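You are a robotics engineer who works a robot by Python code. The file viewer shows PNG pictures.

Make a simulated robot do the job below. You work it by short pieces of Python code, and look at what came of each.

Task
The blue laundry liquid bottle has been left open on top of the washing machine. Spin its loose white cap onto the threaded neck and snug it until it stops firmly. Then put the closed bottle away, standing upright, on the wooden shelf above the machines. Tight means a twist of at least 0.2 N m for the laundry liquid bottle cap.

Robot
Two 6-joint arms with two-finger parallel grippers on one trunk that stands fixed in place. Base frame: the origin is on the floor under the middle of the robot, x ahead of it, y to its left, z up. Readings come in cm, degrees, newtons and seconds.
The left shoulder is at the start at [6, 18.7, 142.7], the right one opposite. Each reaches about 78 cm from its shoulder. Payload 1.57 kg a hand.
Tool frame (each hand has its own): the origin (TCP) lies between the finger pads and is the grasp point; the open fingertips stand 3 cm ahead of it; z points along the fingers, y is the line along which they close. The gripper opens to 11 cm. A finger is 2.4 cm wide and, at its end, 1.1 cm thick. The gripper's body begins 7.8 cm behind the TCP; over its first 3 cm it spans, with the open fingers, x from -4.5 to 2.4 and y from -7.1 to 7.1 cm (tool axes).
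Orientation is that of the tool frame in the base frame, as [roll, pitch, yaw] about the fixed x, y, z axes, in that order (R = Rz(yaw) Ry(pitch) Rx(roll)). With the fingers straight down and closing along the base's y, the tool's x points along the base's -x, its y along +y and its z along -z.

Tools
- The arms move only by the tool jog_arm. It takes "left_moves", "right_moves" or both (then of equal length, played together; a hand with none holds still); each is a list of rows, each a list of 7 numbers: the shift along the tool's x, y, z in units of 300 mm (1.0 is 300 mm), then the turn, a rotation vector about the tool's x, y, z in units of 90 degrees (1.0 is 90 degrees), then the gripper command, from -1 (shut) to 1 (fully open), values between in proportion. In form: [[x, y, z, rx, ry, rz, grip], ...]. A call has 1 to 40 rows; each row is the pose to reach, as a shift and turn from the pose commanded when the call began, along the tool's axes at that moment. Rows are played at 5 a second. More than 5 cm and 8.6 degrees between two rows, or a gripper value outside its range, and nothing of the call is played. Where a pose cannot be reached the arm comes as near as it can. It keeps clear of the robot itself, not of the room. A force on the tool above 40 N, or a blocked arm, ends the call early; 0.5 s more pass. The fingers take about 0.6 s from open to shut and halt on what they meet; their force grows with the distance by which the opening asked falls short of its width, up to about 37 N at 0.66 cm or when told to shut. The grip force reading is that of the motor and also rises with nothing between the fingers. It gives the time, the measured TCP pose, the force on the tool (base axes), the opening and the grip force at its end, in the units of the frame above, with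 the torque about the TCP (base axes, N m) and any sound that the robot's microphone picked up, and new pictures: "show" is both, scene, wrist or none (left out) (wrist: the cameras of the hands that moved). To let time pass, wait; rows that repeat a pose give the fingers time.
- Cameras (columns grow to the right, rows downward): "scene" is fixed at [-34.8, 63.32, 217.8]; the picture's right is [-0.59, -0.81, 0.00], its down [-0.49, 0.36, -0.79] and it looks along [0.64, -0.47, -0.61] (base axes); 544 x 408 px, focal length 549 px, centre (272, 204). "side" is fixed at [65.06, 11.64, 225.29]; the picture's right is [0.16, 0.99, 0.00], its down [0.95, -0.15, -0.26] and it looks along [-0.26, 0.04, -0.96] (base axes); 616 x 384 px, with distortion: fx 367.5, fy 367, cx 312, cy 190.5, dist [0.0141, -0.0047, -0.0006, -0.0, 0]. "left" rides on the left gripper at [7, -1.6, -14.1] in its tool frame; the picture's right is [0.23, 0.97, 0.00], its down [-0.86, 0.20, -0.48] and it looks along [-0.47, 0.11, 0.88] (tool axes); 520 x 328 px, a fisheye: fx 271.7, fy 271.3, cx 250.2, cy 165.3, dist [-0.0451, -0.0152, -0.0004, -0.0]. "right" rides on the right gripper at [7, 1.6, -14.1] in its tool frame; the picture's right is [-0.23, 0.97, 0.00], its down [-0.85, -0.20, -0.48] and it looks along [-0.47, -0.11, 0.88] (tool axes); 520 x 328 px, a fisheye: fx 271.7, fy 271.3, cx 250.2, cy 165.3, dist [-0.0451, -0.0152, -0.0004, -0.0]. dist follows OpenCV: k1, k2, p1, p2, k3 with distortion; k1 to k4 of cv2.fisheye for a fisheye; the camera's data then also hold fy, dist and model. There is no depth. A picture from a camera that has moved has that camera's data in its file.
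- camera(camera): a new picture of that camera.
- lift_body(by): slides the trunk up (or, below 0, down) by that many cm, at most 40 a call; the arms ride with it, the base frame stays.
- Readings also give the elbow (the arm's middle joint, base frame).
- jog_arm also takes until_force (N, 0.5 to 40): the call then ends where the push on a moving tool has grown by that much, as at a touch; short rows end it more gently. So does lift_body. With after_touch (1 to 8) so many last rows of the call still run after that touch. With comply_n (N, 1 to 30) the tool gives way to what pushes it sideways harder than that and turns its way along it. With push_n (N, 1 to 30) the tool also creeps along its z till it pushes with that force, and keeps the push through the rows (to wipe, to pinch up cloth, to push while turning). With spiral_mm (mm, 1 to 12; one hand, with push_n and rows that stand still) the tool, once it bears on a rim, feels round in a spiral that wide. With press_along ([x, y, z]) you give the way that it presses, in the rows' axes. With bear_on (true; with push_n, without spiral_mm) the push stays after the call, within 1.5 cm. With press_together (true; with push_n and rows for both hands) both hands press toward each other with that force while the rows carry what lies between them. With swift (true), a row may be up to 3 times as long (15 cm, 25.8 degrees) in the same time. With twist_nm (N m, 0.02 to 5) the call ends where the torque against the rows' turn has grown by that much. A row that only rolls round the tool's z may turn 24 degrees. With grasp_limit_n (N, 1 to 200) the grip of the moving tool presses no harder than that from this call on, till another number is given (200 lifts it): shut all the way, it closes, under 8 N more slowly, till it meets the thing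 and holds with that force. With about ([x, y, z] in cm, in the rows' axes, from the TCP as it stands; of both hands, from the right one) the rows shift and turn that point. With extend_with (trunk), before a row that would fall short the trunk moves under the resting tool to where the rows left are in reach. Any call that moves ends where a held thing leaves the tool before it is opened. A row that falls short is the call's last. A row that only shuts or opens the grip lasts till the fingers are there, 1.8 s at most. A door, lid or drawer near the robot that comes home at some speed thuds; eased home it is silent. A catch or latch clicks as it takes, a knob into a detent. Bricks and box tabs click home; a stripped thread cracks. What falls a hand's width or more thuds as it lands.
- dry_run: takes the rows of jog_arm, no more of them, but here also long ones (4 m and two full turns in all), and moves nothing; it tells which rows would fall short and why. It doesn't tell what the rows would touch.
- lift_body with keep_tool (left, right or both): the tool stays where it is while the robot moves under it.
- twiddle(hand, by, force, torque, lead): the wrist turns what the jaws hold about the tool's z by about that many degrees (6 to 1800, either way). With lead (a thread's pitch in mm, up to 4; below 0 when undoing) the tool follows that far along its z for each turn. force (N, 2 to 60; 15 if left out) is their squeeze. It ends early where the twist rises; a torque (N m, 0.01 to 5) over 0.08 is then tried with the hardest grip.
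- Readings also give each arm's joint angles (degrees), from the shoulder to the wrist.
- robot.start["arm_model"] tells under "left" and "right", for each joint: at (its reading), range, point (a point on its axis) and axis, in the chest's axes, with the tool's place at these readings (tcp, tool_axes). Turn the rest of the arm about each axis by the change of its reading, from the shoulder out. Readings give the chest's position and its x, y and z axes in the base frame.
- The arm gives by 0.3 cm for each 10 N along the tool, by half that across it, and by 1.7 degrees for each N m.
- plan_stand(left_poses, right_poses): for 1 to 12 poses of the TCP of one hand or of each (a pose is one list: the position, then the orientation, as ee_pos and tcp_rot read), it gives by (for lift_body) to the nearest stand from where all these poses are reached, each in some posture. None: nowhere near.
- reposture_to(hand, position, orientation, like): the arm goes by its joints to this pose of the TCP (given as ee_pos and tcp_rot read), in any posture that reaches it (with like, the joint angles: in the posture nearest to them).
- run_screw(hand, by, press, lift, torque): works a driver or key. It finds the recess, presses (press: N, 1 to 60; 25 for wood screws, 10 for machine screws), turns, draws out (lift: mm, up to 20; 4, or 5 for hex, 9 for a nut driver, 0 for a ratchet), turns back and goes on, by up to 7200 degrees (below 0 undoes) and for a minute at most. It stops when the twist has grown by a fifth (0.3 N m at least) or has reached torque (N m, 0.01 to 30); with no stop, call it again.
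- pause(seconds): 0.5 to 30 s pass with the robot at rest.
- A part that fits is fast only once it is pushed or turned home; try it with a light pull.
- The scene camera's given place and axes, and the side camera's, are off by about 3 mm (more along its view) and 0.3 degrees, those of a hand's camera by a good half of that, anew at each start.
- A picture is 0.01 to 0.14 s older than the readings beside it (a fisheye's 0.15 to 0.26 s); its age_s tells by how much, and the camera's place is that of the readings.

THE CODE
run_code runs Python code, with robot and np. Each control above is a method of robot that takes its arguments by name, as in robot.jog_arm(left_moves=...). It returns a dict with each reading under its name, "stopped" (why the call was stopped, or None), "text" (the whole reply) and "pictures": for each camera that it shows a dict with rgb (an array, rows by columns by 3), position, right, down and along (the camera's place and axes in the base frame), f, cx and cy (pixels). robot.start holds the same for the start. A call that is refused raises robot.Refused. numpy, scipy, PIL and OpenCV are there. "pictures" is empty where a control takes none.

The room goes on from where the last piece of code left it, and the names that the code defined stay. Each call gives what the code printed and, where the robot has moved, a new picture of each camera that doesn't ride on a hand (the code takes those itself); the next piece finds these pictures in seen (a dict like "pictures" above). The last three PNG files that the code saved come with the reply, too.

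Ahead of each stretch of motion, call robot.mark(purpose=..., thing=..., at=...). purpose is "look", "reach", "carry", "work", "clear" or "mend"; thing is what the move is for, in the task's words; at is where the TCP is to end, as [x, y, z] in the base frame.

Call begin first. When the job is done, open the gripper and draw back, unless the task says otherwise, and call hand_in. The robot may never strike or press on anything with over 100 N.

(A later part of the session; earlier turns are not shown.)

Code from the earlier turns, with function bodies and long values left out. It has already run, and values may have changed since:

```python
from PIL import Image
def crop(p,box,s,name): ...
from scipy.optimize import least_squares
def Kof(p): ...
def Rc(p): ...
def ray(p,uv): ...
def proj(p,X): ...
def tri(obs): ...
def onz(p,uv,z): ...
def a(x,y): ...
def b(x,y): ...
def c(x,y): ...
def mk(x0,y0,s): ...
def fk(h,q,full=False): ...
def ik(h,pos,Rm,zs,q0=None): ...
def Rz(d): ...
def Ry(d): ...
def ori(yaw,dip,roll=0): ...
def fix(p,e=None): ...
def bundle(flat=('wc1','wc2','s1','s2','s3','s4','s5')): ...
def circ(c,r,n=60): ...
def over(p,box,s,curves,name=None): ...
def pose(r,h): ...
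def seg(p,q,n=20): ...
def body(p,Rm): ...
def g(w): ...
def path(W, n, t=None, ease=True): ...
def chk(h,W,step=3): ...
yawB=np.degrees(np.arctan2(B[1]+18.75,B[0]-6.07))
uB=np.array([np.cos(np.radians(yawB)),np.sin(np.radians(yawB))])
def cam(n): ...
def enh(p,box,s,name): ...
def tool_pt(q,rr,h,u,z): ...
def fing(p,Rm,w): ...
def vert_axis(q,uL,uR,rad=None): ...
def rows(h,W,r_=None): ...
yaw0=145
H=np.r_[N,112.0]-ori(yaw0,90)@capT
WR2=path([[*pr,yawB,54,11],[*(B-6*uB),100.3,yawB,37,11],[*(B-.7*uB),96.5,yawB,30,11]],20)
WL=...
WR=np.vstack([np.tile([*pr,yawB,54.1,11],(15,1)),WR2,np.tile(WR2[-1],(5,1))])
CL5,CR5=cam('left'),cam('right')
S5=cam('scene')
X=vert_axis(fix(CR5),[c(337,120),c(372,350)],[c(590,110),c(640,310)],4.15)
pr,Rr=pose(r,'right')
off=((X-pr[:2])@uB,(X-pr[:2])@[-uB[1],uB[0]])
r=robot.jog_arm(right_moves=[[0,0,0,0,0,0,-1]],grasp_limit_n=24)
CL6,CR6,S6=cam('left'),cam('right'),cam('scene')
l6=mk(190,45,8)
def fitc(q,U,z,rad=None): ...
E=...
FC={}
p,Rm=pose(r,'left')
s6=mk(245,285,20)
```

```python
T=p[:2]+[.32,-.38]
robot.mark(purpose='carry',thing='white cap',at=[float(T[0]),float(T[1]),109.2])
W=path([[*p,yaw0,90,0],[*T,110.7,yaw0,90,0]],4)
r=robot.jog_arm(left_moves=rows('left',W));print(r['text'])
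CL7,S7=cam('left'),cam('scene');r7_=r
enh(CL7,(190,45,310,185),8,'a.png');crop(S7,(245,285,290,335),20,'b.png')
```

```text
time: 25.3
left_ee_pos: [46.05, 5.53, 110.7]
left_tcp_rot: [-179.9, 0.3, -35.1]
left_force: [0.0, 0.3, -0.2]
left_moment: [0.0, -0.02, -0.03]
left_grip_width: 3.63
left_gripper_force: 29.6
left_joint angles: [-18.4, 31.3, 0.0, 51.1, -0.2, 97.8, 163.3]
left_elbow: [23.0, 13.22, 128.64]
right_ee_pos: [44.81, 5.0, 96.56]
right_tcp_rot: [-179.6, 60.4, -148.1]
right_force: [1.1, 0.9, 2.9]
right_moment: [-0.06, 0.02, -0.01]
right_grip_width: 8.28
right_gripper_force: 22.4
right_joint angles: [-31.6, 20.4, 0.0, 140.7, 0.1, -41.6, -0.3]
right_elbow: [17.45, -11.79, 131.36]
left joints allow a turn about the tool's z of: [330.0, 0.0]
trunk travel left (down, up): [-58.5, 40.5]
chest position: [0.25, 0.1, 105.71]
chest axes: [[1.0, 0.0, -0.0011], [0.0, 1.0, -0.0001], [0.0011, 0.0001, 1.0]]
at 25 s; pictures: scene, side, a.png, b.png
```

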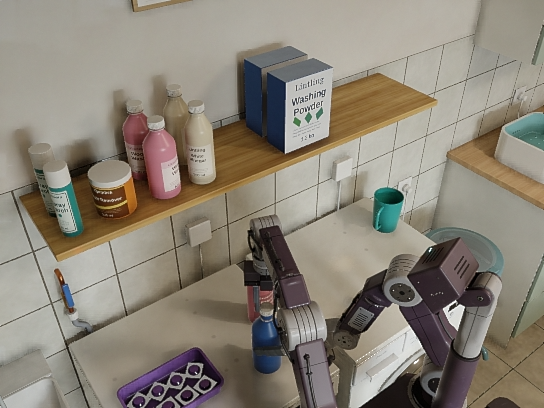

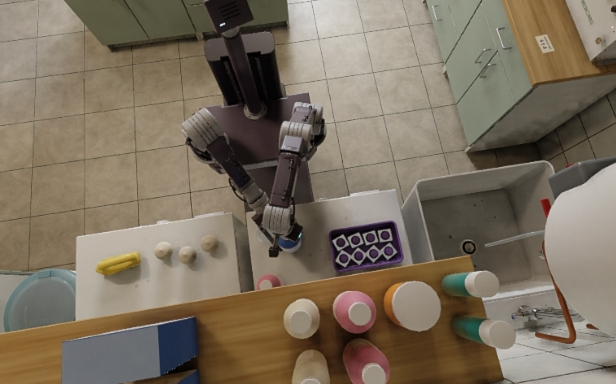

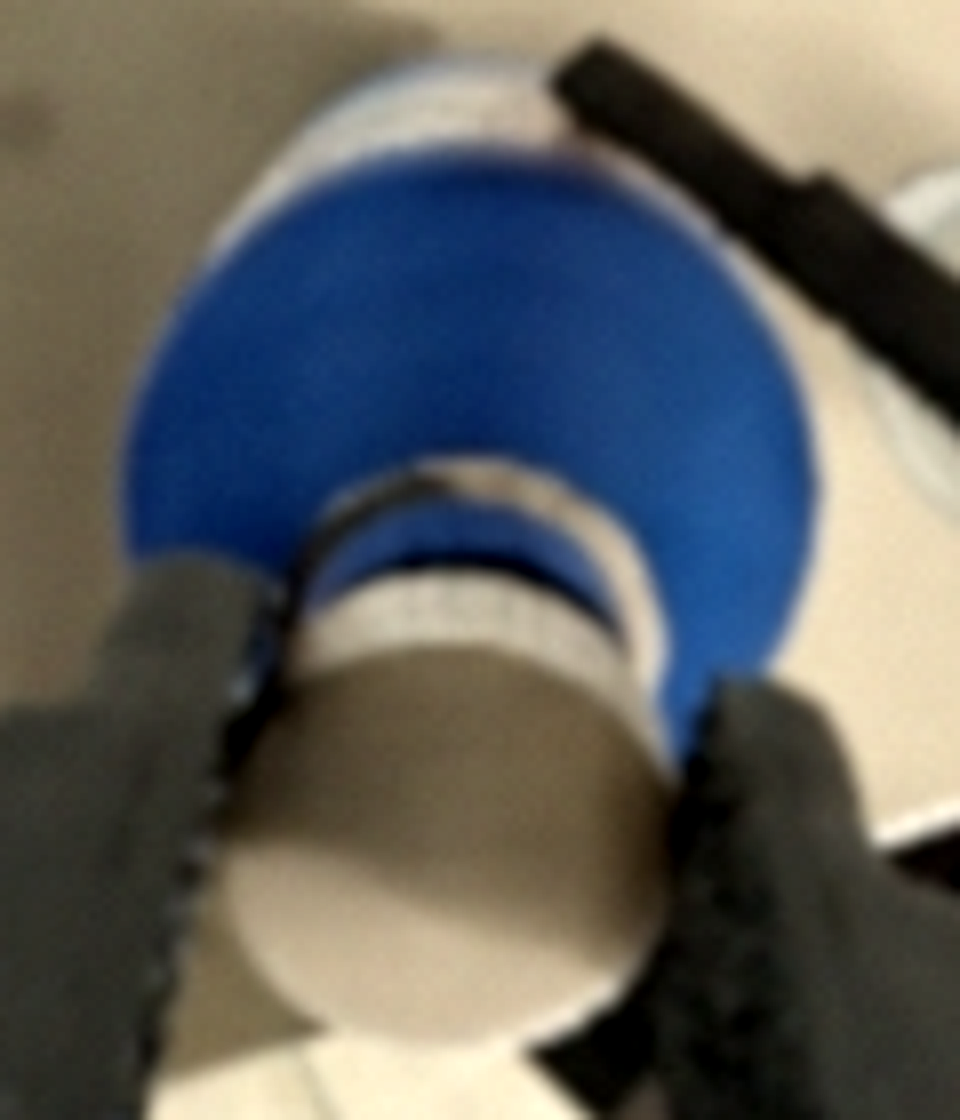

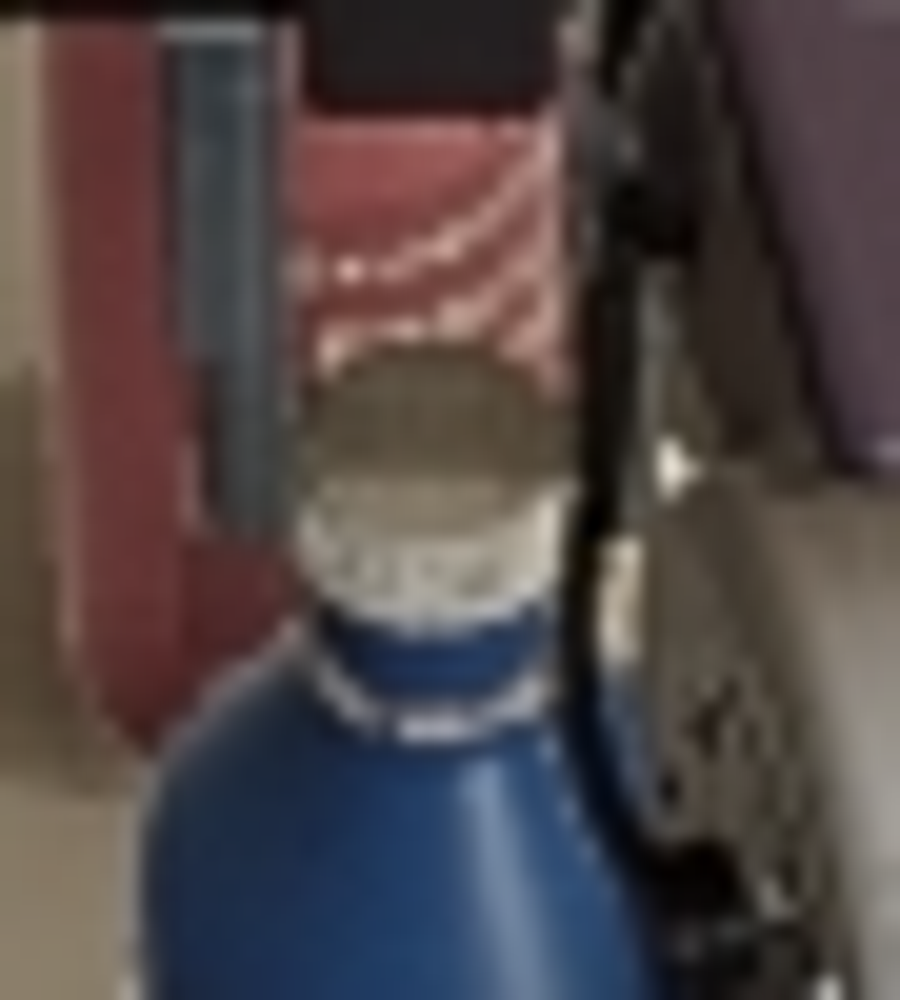

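```python
E7={'cap top':(E['cap top'][0],109.18),'cap bottom':(E['cap bottom'][0],107.6),
'ring':([(285,595),(310,530),(375,475),(470,453),(560,475),(630,535),(665,615),(668,680)],105.15),
'shoulder':([(127,540),(127,450),(165,325),(260,215),(380,155),(490,148),(600,170),(720,255),(790,360),(818,480),(795,610),(770,660)],100.5)}
for k,(U,z) in E7.items(): print(k,fitc(CL7,[l6(*u) for u in U],z))
print('scene cap',onz(fix(S7),s6(433,439),109.18))
```

```text
cap top (array([45.77,  5.79,  1.85]), 0.05)
cap bottom (array([45.86,  5.75,  1.87]), 0.01)
ring (array([46.04,  5.49,  1.9 ]), 0.04)
shoulder (array([46.21,  5.48,  4.09]), 0.07)
scene cap [ 45.54   5.49 109.18]
at 25 s; pictures: none, as the robot has not moved
```

```python
p,Rm=pose(r,'left');T=p[:2]+[.17,-.13]
d=(np.r_[T-p[:2],0]@ori(yaw0,90))
M=[[d[0]/30*min(1,(i+1)/2),d[1]/30*min(1,(i+1)/2),.17*(i+1)/30,0,0,0,-1] for i in range(13)]
robot.mark(purpose='carry',thing='white cap',at=[float(T[0]),float(T[1]),109.2])
r=robot.jog_arm(left_moves=M,until_force=3);print(r['text'])
CL8,S8=cam('left'),cam('scene');r8_=r
enh(CL8,(190,45,310,185),8,'a.png');crop(S8,(245,285,290,335),20,'b.png')
```

```text
time: 27.9
left_ee_pos: [46.15, 5.42, 109.27]
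left_tcp_rot: [-179.9, 0.2, -35.0]
left_force: [-0.3, 0.7, -0.1]
left_moment: [0.01, -0.04, 0.07]
left_grip_width: 3.63
left_gripper_force: 29.0
left_joint angles: [-18.6, 30.8, 0.0, 55.4, -0.2, 93.9, 163.6]
left_elbow: [22.78, 13.31, 128.59]
right_ee_pos: [44.76, 5.0, 96.56]
right_tcp_rot: [-179.9, 60.3, -148.2]
right_force: [0.9, -1.1, 0.2]
right_moment: [0.06, -0.03, -0.01]
right_grip_width: 8.27
right_gripper_force: 22.6
right_joint angles: [-31.5, 20.4, 0.0, 140.9, 0.0, -41.6, -0.2]
right_elbow: [16.77, -11.81, 131.27]
left joints allow a turn about the tool's z of: [330.0, 0.0]
trunk travel left (down, up): [-58.6, 40.4]
chest position: [0.24, 0.11, 105.7]
chest axes: [[1.0, 0.0, -0.0011], [0.0, 1.0, -0.0002], [0.0011, 0.0002, 1.0]]
stopped in row 11 (left hand): the force on the tool changed by as much as was asked; the commanded pose now lies on the row's line, as far along as the tool got
at 28 s; pictures: scene, side, a.png, b.png
```

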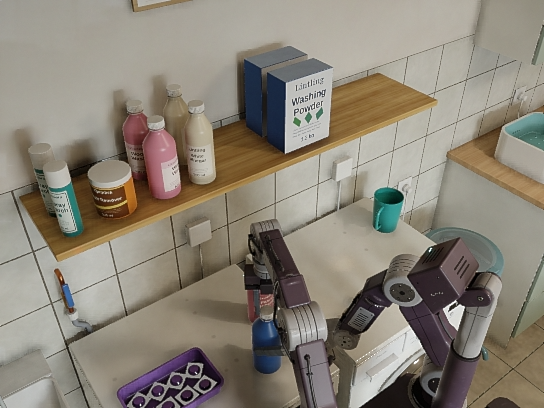

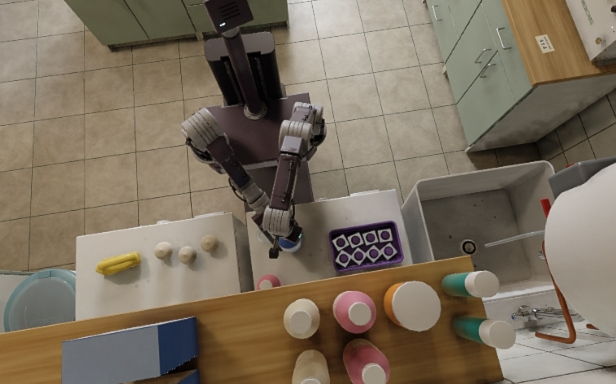

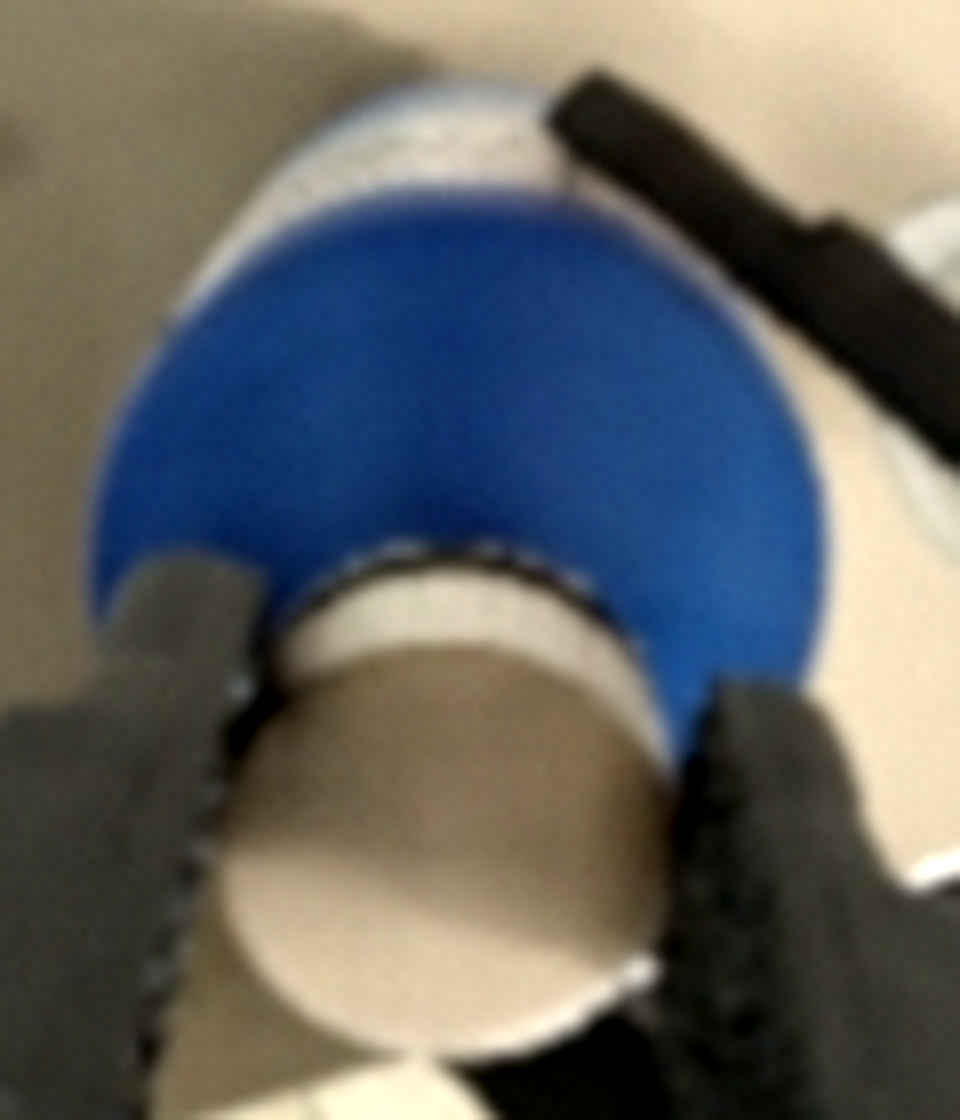

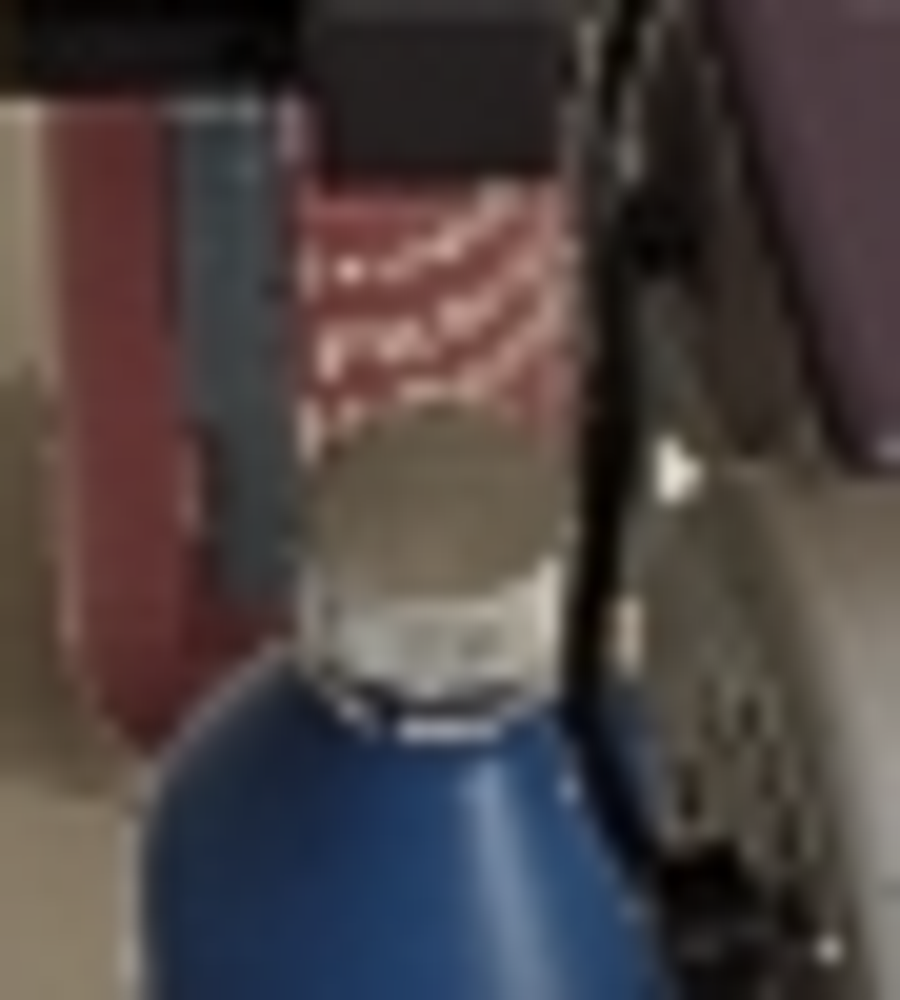

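```python
robot.mark(purpose='work',thing='white cap',at=[45.5,5.5,108.9])
r=robot.jog_arm(left_moves=[[0,0,0,0,0,8*(i+1)/90,-1] for i in range(16)],about=[-.5,0,0],push_n=4,twist_nm=.3);print(r['text'])
CL9,S9=cam('left'),cam('scene');r9_=r
enh(CL9,(190,45,310,185),8,'a.png');crop(S9,(245,285,290,335),20,'b.png')
```

```text
time: 31.6
left_ee_pos: [45.41, 5.48, 109.11]
left_tcp_rot: [180.0, 0.1, -162.7]
left_force: [0.0, 0.6, 4.4]
left_moment: [0.01, -0.08, 0.03]
left_grip_width: 3.63
left_gripper_force: 29.4
left_joint angles: [-18.8, 28.1, 0.0, 60.3, -0.2, 91.5, 36.1]
left_elbow: [21.7, 13.49, 129.2]
right_ee_pos: [44.85, 5.03, 96.72]
right_tcp_rot: [-179.8, 60.3, -148.2]
right_force: [0.0, -0.6, -0.5]
right_moment: [0.02, 0.01, -0.04]
right_grip_width: 8.27
right_gripper_force: 22.9
right_joint angles: [-31.6, 20.4, 0.0, 140.8, 0.2, -41.7, -0.2]
right_elbow: [17.2, -11.97, 131.42]
left joints allow a turn about the tool's z of: [200.0, -130.0]
trunk travel left (down, up): [-58.6, 40.4]
chest position: [0.22, 0.1, 105.71]
chest axes: [[1.0, 0.0, -0.0009], [0.0, 1.0, -0.0001], [0.0009, 0.0001, 1.0]]
at 32 s; pictures: scene, side, a.png, b.png
```

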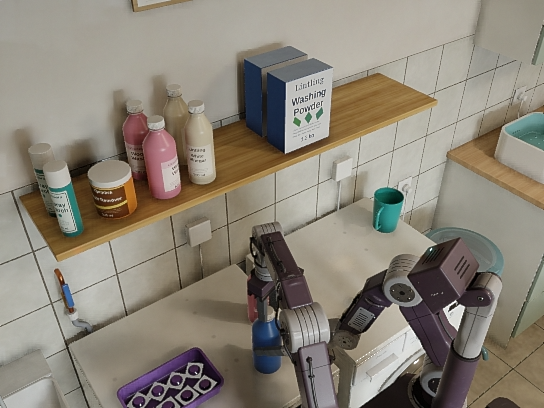

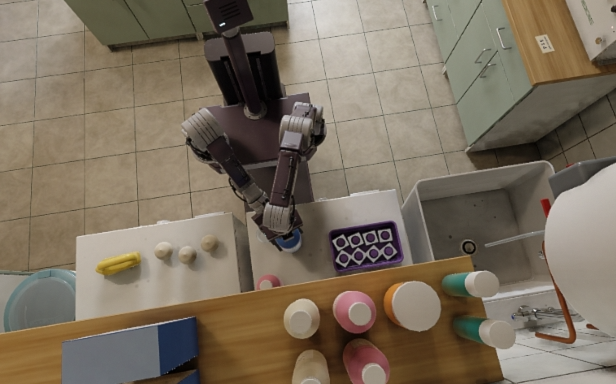

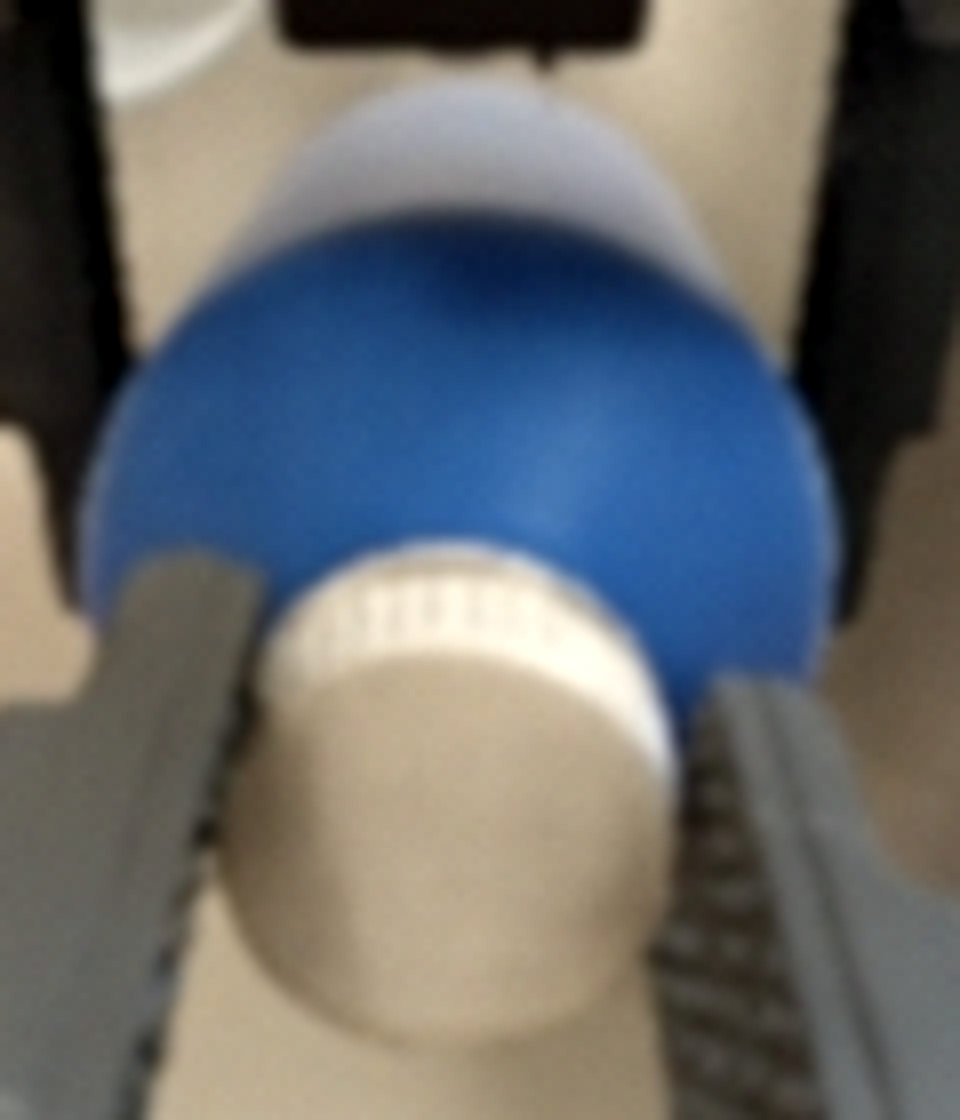

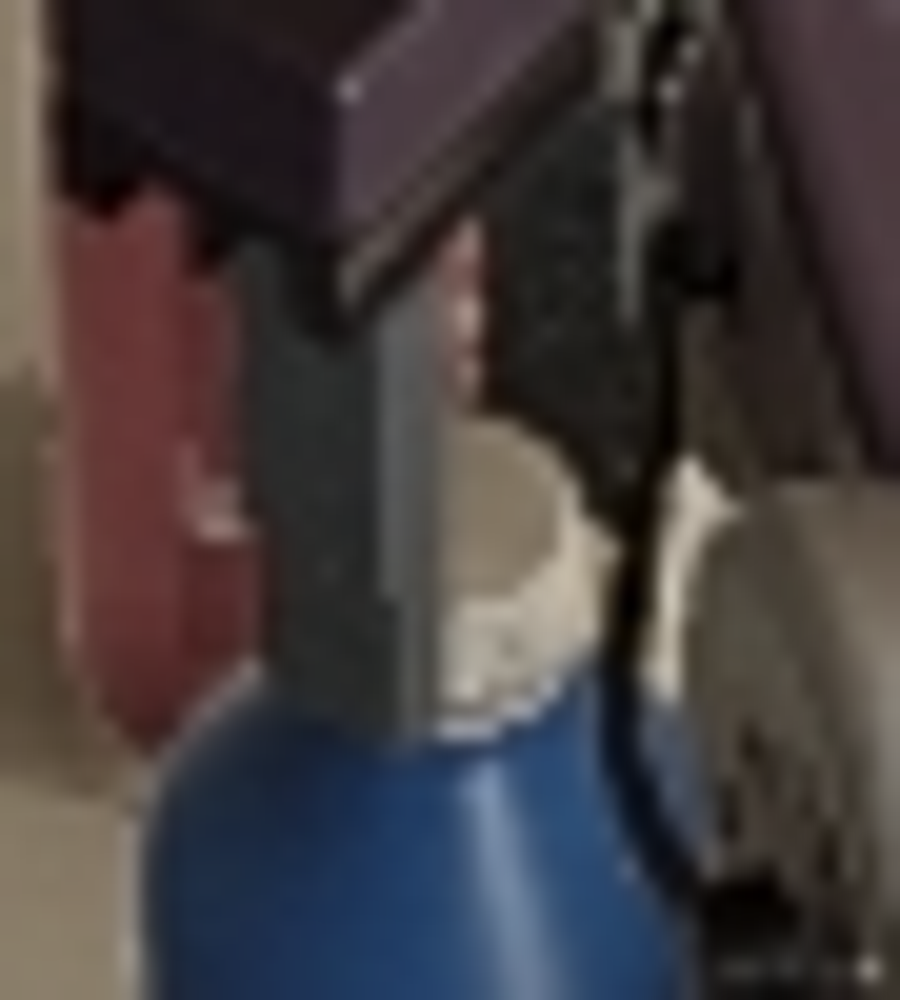

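```python
r=robot.jog_arm(left_moves=[[0,0,0,0,0,200*(i+1)/33/90,-1] for i in range(33)],about=[-.5,0,0],push_n=4,twist_nm=.3);print(r['text'])
CL10,S10=cam('left'),cam('scene');r10_=r
enh(CL10,(190,45,310,185),8,'a.png');crop(S10,(245,285,290,335),20,'b.png')
```

```text
time: 36.9
left_ee_pos: [46.13, 6.1, 108.82]
left_tcp_rot: [179.7, 0.0, 62.5]
left_force: [-0.4, -0.2, -0.2]
left_moment: [-0.05, -0.11, -0.25]
left_grip_width: 3.63
left_gripper_force: 29.1
left_joint angles: [-17.5, 29.0, 0.0, 59.1, 0.1, 91.6, -99.9]
left_elbow: [21.72, 13.51, 129.22]
right_ee_pos: [44.88, 5.04, 96.73]
right_tcp_rot: [-180.0, 60.4, -148.1]
right_force: [-0.2, 0.9, -0.1]
right_moment: [0.01, -0.05, 0.31]
right_grip_width: 8.27
right_gripper_force: 23.1
right_joint angles: [-31.5, 20.3, 0.0, 140.8, -0.2, -41.5, 0.0]
right_elbow: [16.96, -11.87, 131.45]
left joints allow a turn about the tool's z of: [70.0, -270.0]
trunk travel left (down, up): [-58.6, 40.4]
chest position: [0.15, -0.06, 105.73]
chest axes: [[1.0, 0.0, -0.0012], [0.0, 1.0, -0.0001], [0.0012, 0.0001, 1.0]]
stopped in row 23 (left hand): the torque grew by the amount asked; the commanded pose is now the measured one
at 37 s; pictures: scene, side, a.png, b.png
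```

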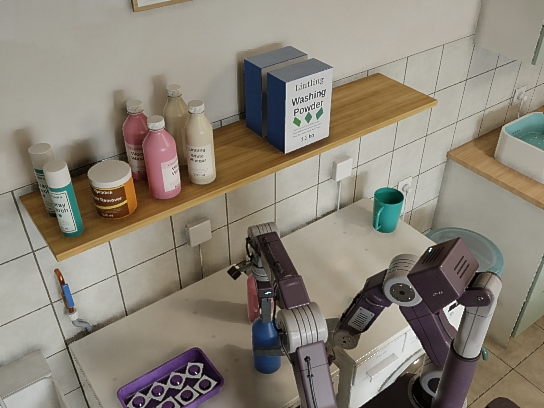

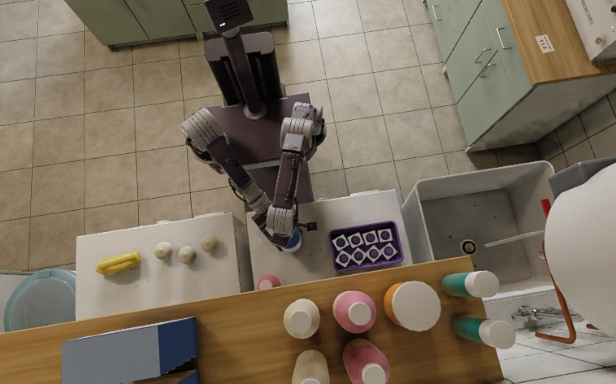

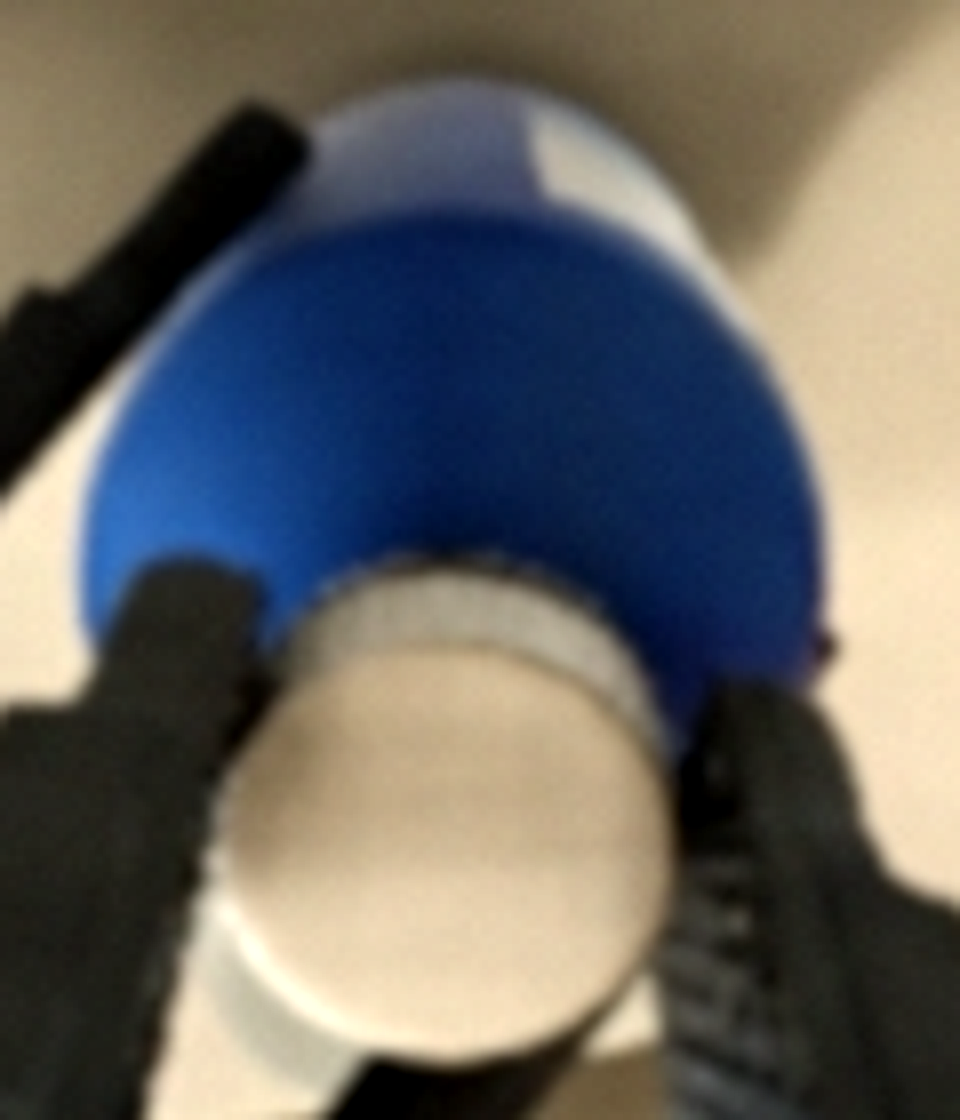

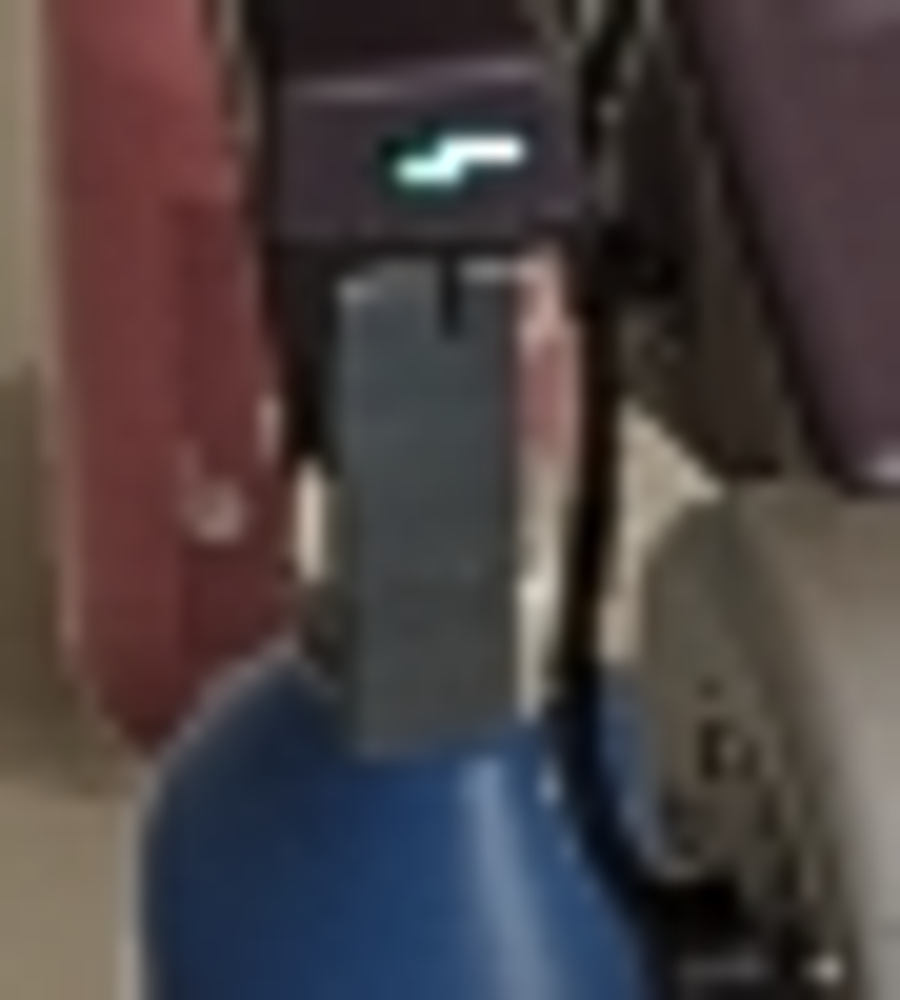

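```python
r=robot.jog_arm(left_moves=[[0,0,0,0,0,.5*(i+1)/90,-1] for i in range(4)],about=[-.5,0,0],twist_nm=.65);print(r['text'])
```

```text
time: 38.1
left_ee_pos: [46.15, 6.08, 108.81]
left_tcp_rot: [179.8, 0.0, 61.6]
left_force: [0.3, -0.3, -0.8]
left_moment: [-0.03, -0.1, 0.1]
left_grip_width: 3.63
left_gripper_force: 29.0
left_joint angles: [-17.6, 29.0, 0.0, 59.1, 0.1, 91.6, -100.8]
left_elbow: [21.72, 13.51, 129.22]
right_ee_pos: [44.89, 5.02, 96.72]
right_tcp_rot: [-179.7, 60.5, -148.8]
right_force: [0.1, 0.6, -0.8]
right_moment: [-0.03, -0.05, -0.14]
right_grip_width: 8.27
right_gripper_force: 22.4
right_joint angles: [-32.2, 20.3, 0.0, 140.8, 1.8, -41.6, -0.9]
right_elbow: [17.01, -11.96, 131.48]
left joints allow a turn about the tool's z of: [70.0, -270.0]
trunk travel left (down, up): [-58.6, 40.4]
chest position: [0.17, -0.05, 105.74]
chest axes: [[1.0, 0.0, -0.0014], [0.0, 1.0, -0.0002], [0.0014, 0.0002, 1.0]]
at 38 s; pictures: scene, side
```

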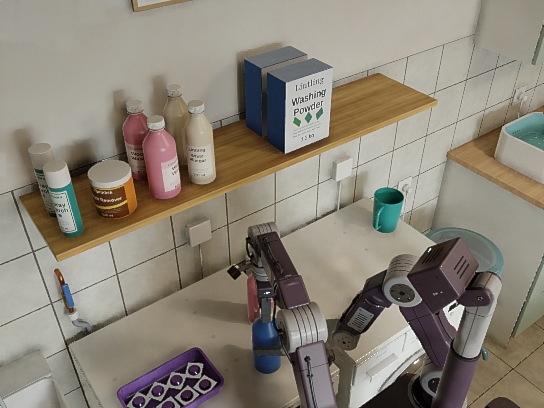

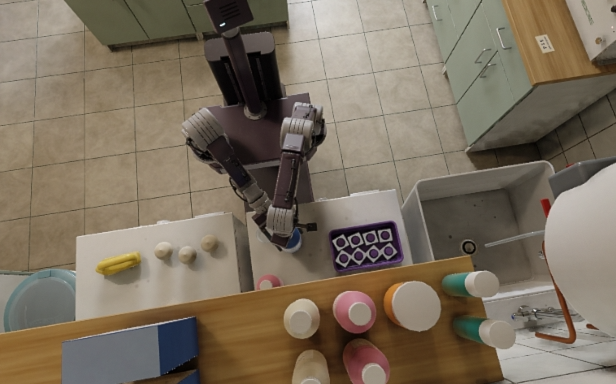

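```python
r=robot.jog_arm(left_moves=[[0,0,0,0,0,.6*(i+1)/90,-1] for i in range(4)],about=[-.5,0,0],twist_nm=.45);print(r['text'])
```

```text
time: 39.4
left_ee_pos: [46.15, 6.06, 108.8]
left_tcp_rot: [179.8, 0.2, 59.5]
left_force: [0.8, -0.7, -0.5]
left_moment: [-0.02, -0.02, 0.38]
left_grip_width: 3.63
left_gripper_force: 29.3
left_joint angles: [-17.6, 29.2, 0.0, 58.7, 0.1, 91.9, -103.0]
left_elbow: [22.32, 13.5, 129.31]
right_ee_pos: [44.88, 5.01, 96.72]
right_tcp_rot: [-179.6, 60.4, -149.2]
right_force: [-0.7, 1.4, 0.4]
right_moment: [0.03, -0.09, -0.39]
right_grip_width: 8.27
right_gripper_force: 23.1
right_joint angles: [-32.5, 20.4, 0.0, 140.9, 2.7, -41.8, -1.2]
right_elbow: [17.15, -11.72, 131.15]
left joints allow a turn about the tool's z of: [60.0, -270.0]
trunk travel left (down, up): [-58.6, 40.4]
chest position: [0.16, -0.04, 105.74]
chest axes: [[1.0, 0.0, -0.0014], [0.0, 1.0, -0.0002], [0.0014, 0.0002, 1.0]]
at 39 s; pictures: scene, side
```

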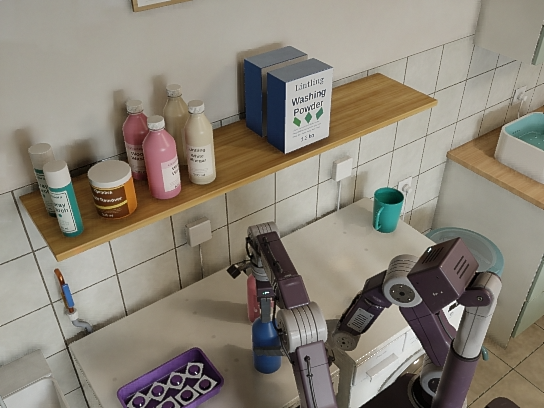

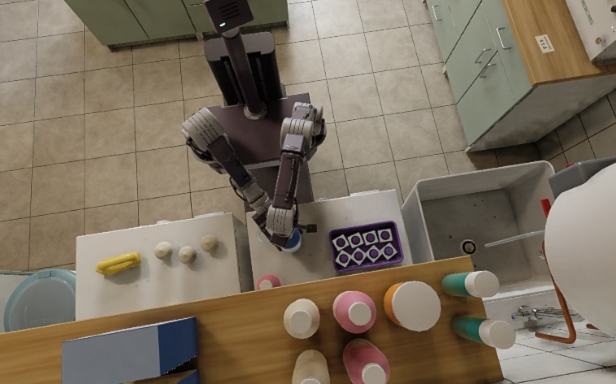

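```python
p,Rm=pose(r,'left');yl=r['left_tcp_rot'][2]-180
WL=path([[*p,yl,90,6.2],[45.7,6.6,113,yl,90,6.2],[40,14.5,116.5,yl+25,90,8],[32,22,118,yl+55,90,10]],14)
ML=[[0,0,0,0,0,0,g(6.2)]]+rows('left',WL)
print(robot.dry_run(left_moves=ML)['text'])
robot.mark(purpose='clear',thing='white cap',at=[32,22,118])
r=robot.jog_arm(left_moves=ML);print(r['text'])
S11,D11,CR11=cam('scene'),cam('side'),cam('right');r11_=r
crop(S11,(230,280,310,380),9,'a.png');crop(D11,(250,205,330,270),12,'b.png')
sh=np.array([6.15,-18.75])
def az(xy): return float(np.degrees(np.arctan2(xy[1]-sh[1],xy[0]-sh[0])))
G=np.array([70.3,-4.6])
over(S11,(140,30,360,210),5,[circ([*G,138.05],4.15),circ([*G,153.3],4.15),seg([62.8,48.4,138.05],[62.8,-72,138.05],120),circ([69.5,8.2,138.05],3.7),seg([66.3,-15.2,138.05],[66.3,-31.5,138.05])],'c.png')
```

```text
every row is in reach
time: 43.5
left_ee_pos: [32.11, 22.27, 118.01]
left_tcp_rot: [179.9, 0.2, 113.4]
left_force: [0.6, -0.8, -0.4]
left_moment: [-0.01, 0.0, -0.02]
left_grip_width: 10.03
left_gripper_force: 0.0
left_joint angles: [7.7, -2.4, 0.0, 81.5, 0.1, 100.7, -74.1]
left_elbow: [8.09, 18.81, 134.39]
right_ee_pos: [44.84, 5.06, 96.72]
right_tcp_rot: [-179.7, 60.4, -148.7]
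right_force: [-0.6, -0.4, -0.4]
right_moment: [0.03, -0.09, 0.0]
right_grip_width: 8.27
right_gripper_force: 22.8
right_joint angles: [-31.9, 20.4, 0.0, 140.8, 1.2, -41.7, -0.6]
right_elbow: [17.15, -11.61, 131.4]
left joints allow a turn about the tool's z of: [90.0, -240.0]
trunk travel left (down, up): [-58.6, 40.4]
chest position: [0.1, -0.02, 105.74]
chest axes: [[1.0, 0.0, -0.0007], [0.0, 1.0, -0.0005], [0.0007, 0.0005, 1.0]]
at 43 s; pictures: scene, side, a.png, b.png, c.png
```

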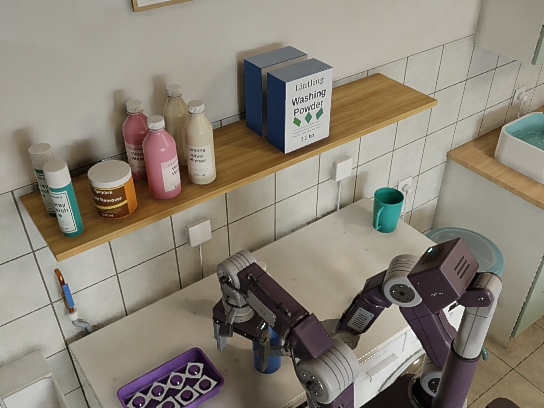

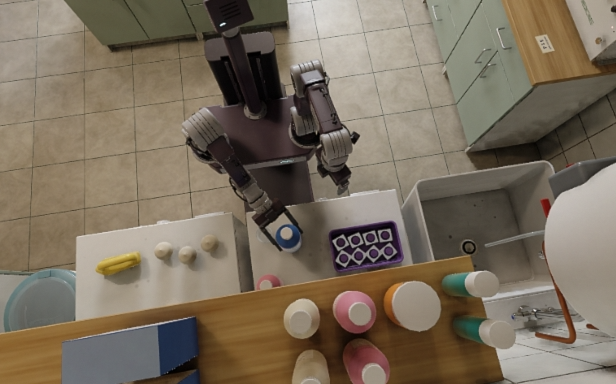

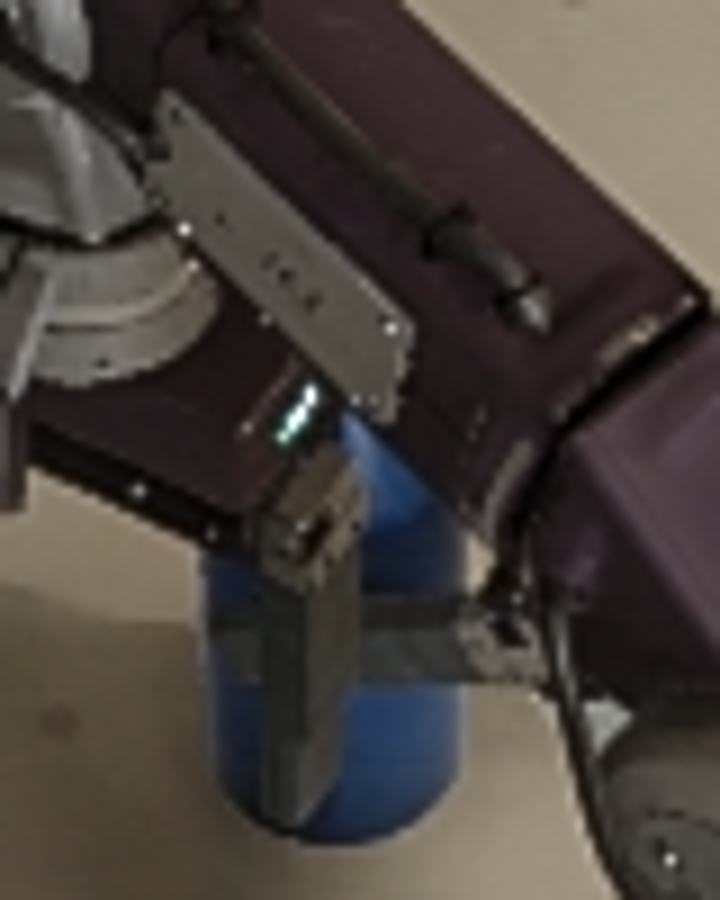

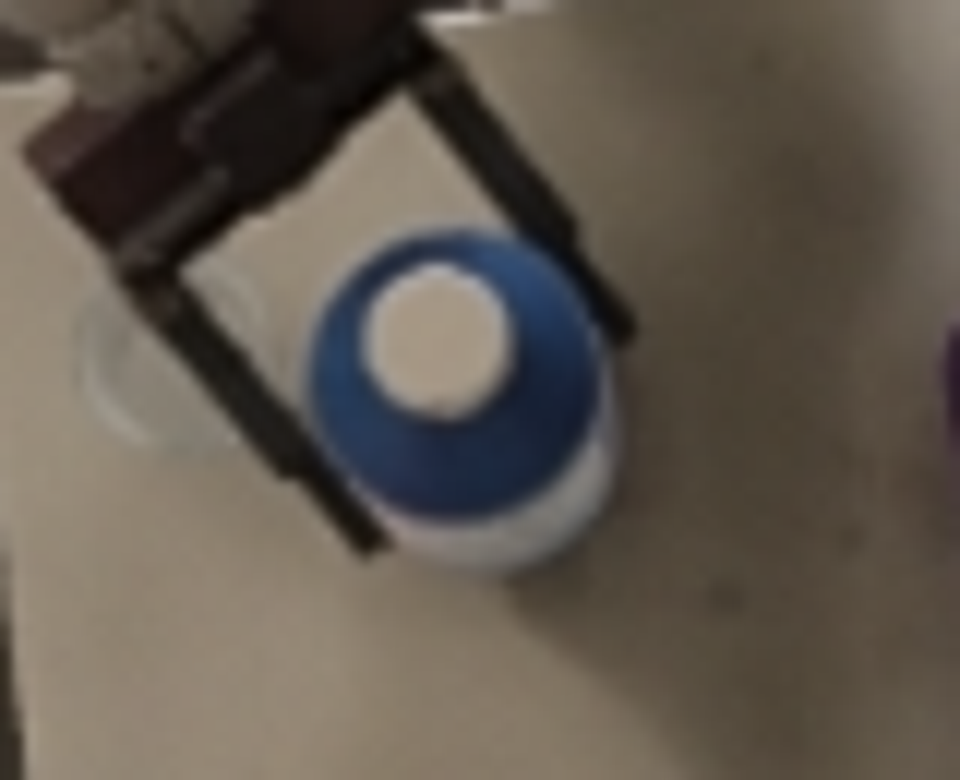

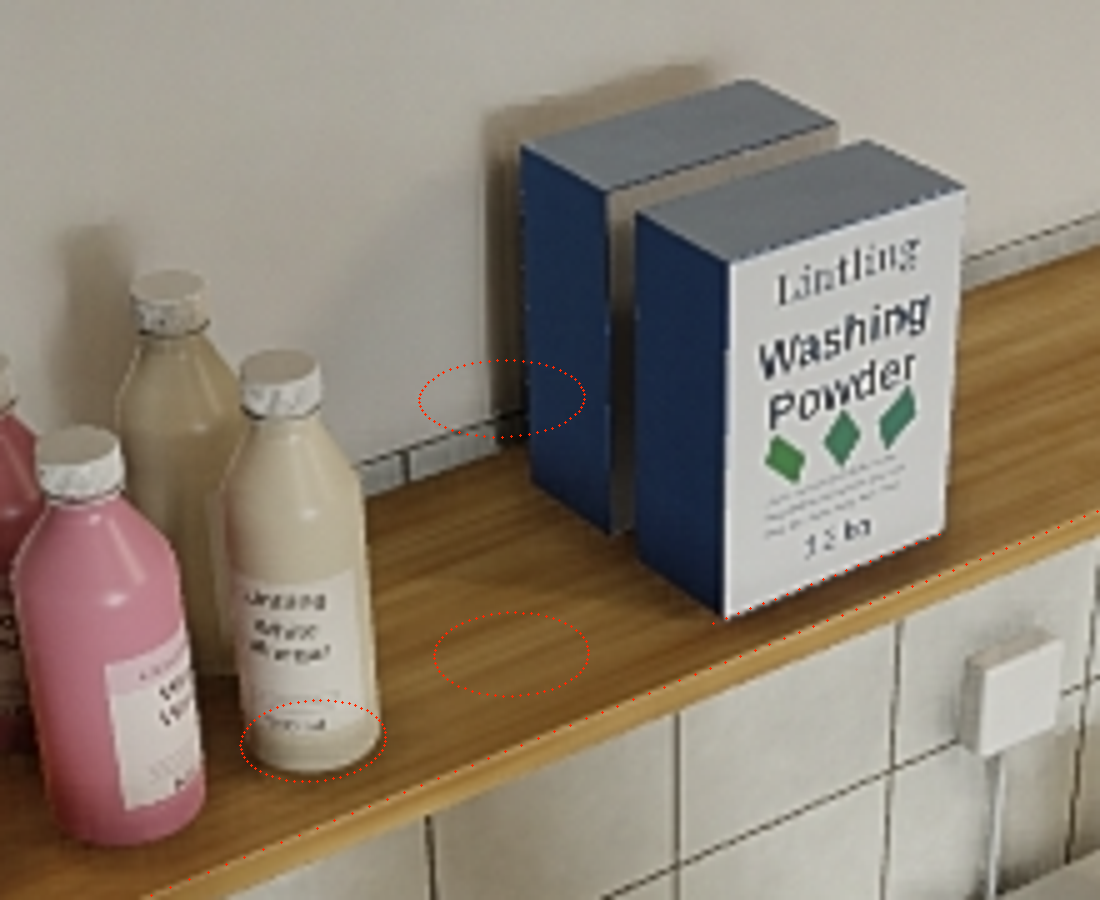

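```python
pr,Rr=pose(r,'right');yG=az(G);uG=np.array([np.cos(np.radians(yG)),np.sin(np.radians(yG))])
A=sh+45.5*uG
W=path([[*pr,31.3,29.6,0],[pr[0]+.1,pr[1]-.1,104.5,31.3,29.6,0],[48.3,-1.6,112,22,29.6,0],[*A,115,yG,29.6,0]],17)
W[:,3]=[az(w[:2])-.3 for w in W];chk('right',W,4)
M=[[0,0,0,0,0,0,-1]]+rows('right',W)
d=robot.dry_run(right_moves=M)['text'];print(d);assert d.startswith('every row')
robot.mark(purpose='carry',thing='blue laundry liquid bottle',at=[*map(float,G-uG),149.6])
r=robot.jog_arm(right_moves=M,grasp_limit_n=200);print(r['text'])
CR12=cam('right');Image.fromarray(np.vstack([CR11['rgb'],CR12['rgb']])).save('a.png')
crop(cam('scene'),(260,190,380,330),7,'b.png')
```

```text
0 [44.8  5.1 97.2 31.3 29.6  0. ] [-31.8  19.2   0.  140.4   0.6 -40.1  -0.3] 0.0
4 [ 44.9   5.  103.5  31.2  29.6   0. ] [-31.6   7.    0.  136.5   1.  -23.9  -0.7] 0.0
8 [ 46.8   1.7 109.6  26.4  29.6   0. ] [-26.9  -1.5   0.  129.5   2.9  -8.4  -2.7] 0.0
12 [ 49.3  -4.5 113.5  18.   29.6   0. ] [-18.5  -5.1   0.  123.5 -19.9   1.4  20.2] 0.0
16 [ 50.6  -8.9 115.   12.1  29.6   0. ] [-12.7  -6.1   0.  120.9  -5.9   4.8   6.2] 0.0
every row is in reach
time: 47.5
left_ee_pos: [32.14, 22.22, 118.0]
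left_tcp_rot: [180.0, 0.1, 113.4]
left_force: [1.5, -0.2, 0.8]
left_moment: [-0.03, 0.0, 0.0]
left_grip_width: 10.03
left_gripper_force: 0.1
left_joint angles: [7.7, -2.4, 0.0, 81.4, 0.1, 100.7, -74.2]
left_elbow: [8.09, 18.81, 134.39]
right_ee_pos: [50.54, -9.0, 114.78]
right_tcp_rot: [179.8, 60.2, -167.9]
right_force: [0.3, 0.9, -6.6]
right_moment: [0.01, 0.04, 0.0]
right_grip_width: 8.26
right_gripper_force: 36.8
right_joint angles: [-12.4, -6.1, 0.0, 120.9, -0.9, 4.9, 1.1]
right_elbow: [6.49, -18.77, 134.44]
right joints allow a turn about the tool's z of: [180.0, -190.0]
trunk travel left (down, up): [-58.6, 40.4]
chest position: [0.12, -0.06, 105.74]
chest axes: [[1.0, 0.0, -0.001], [0.0, 1.0, -0.0001], [0.001, 0.0001, 1.0]]
at 47 s; pictures: scene, side, a.png, b.png
```

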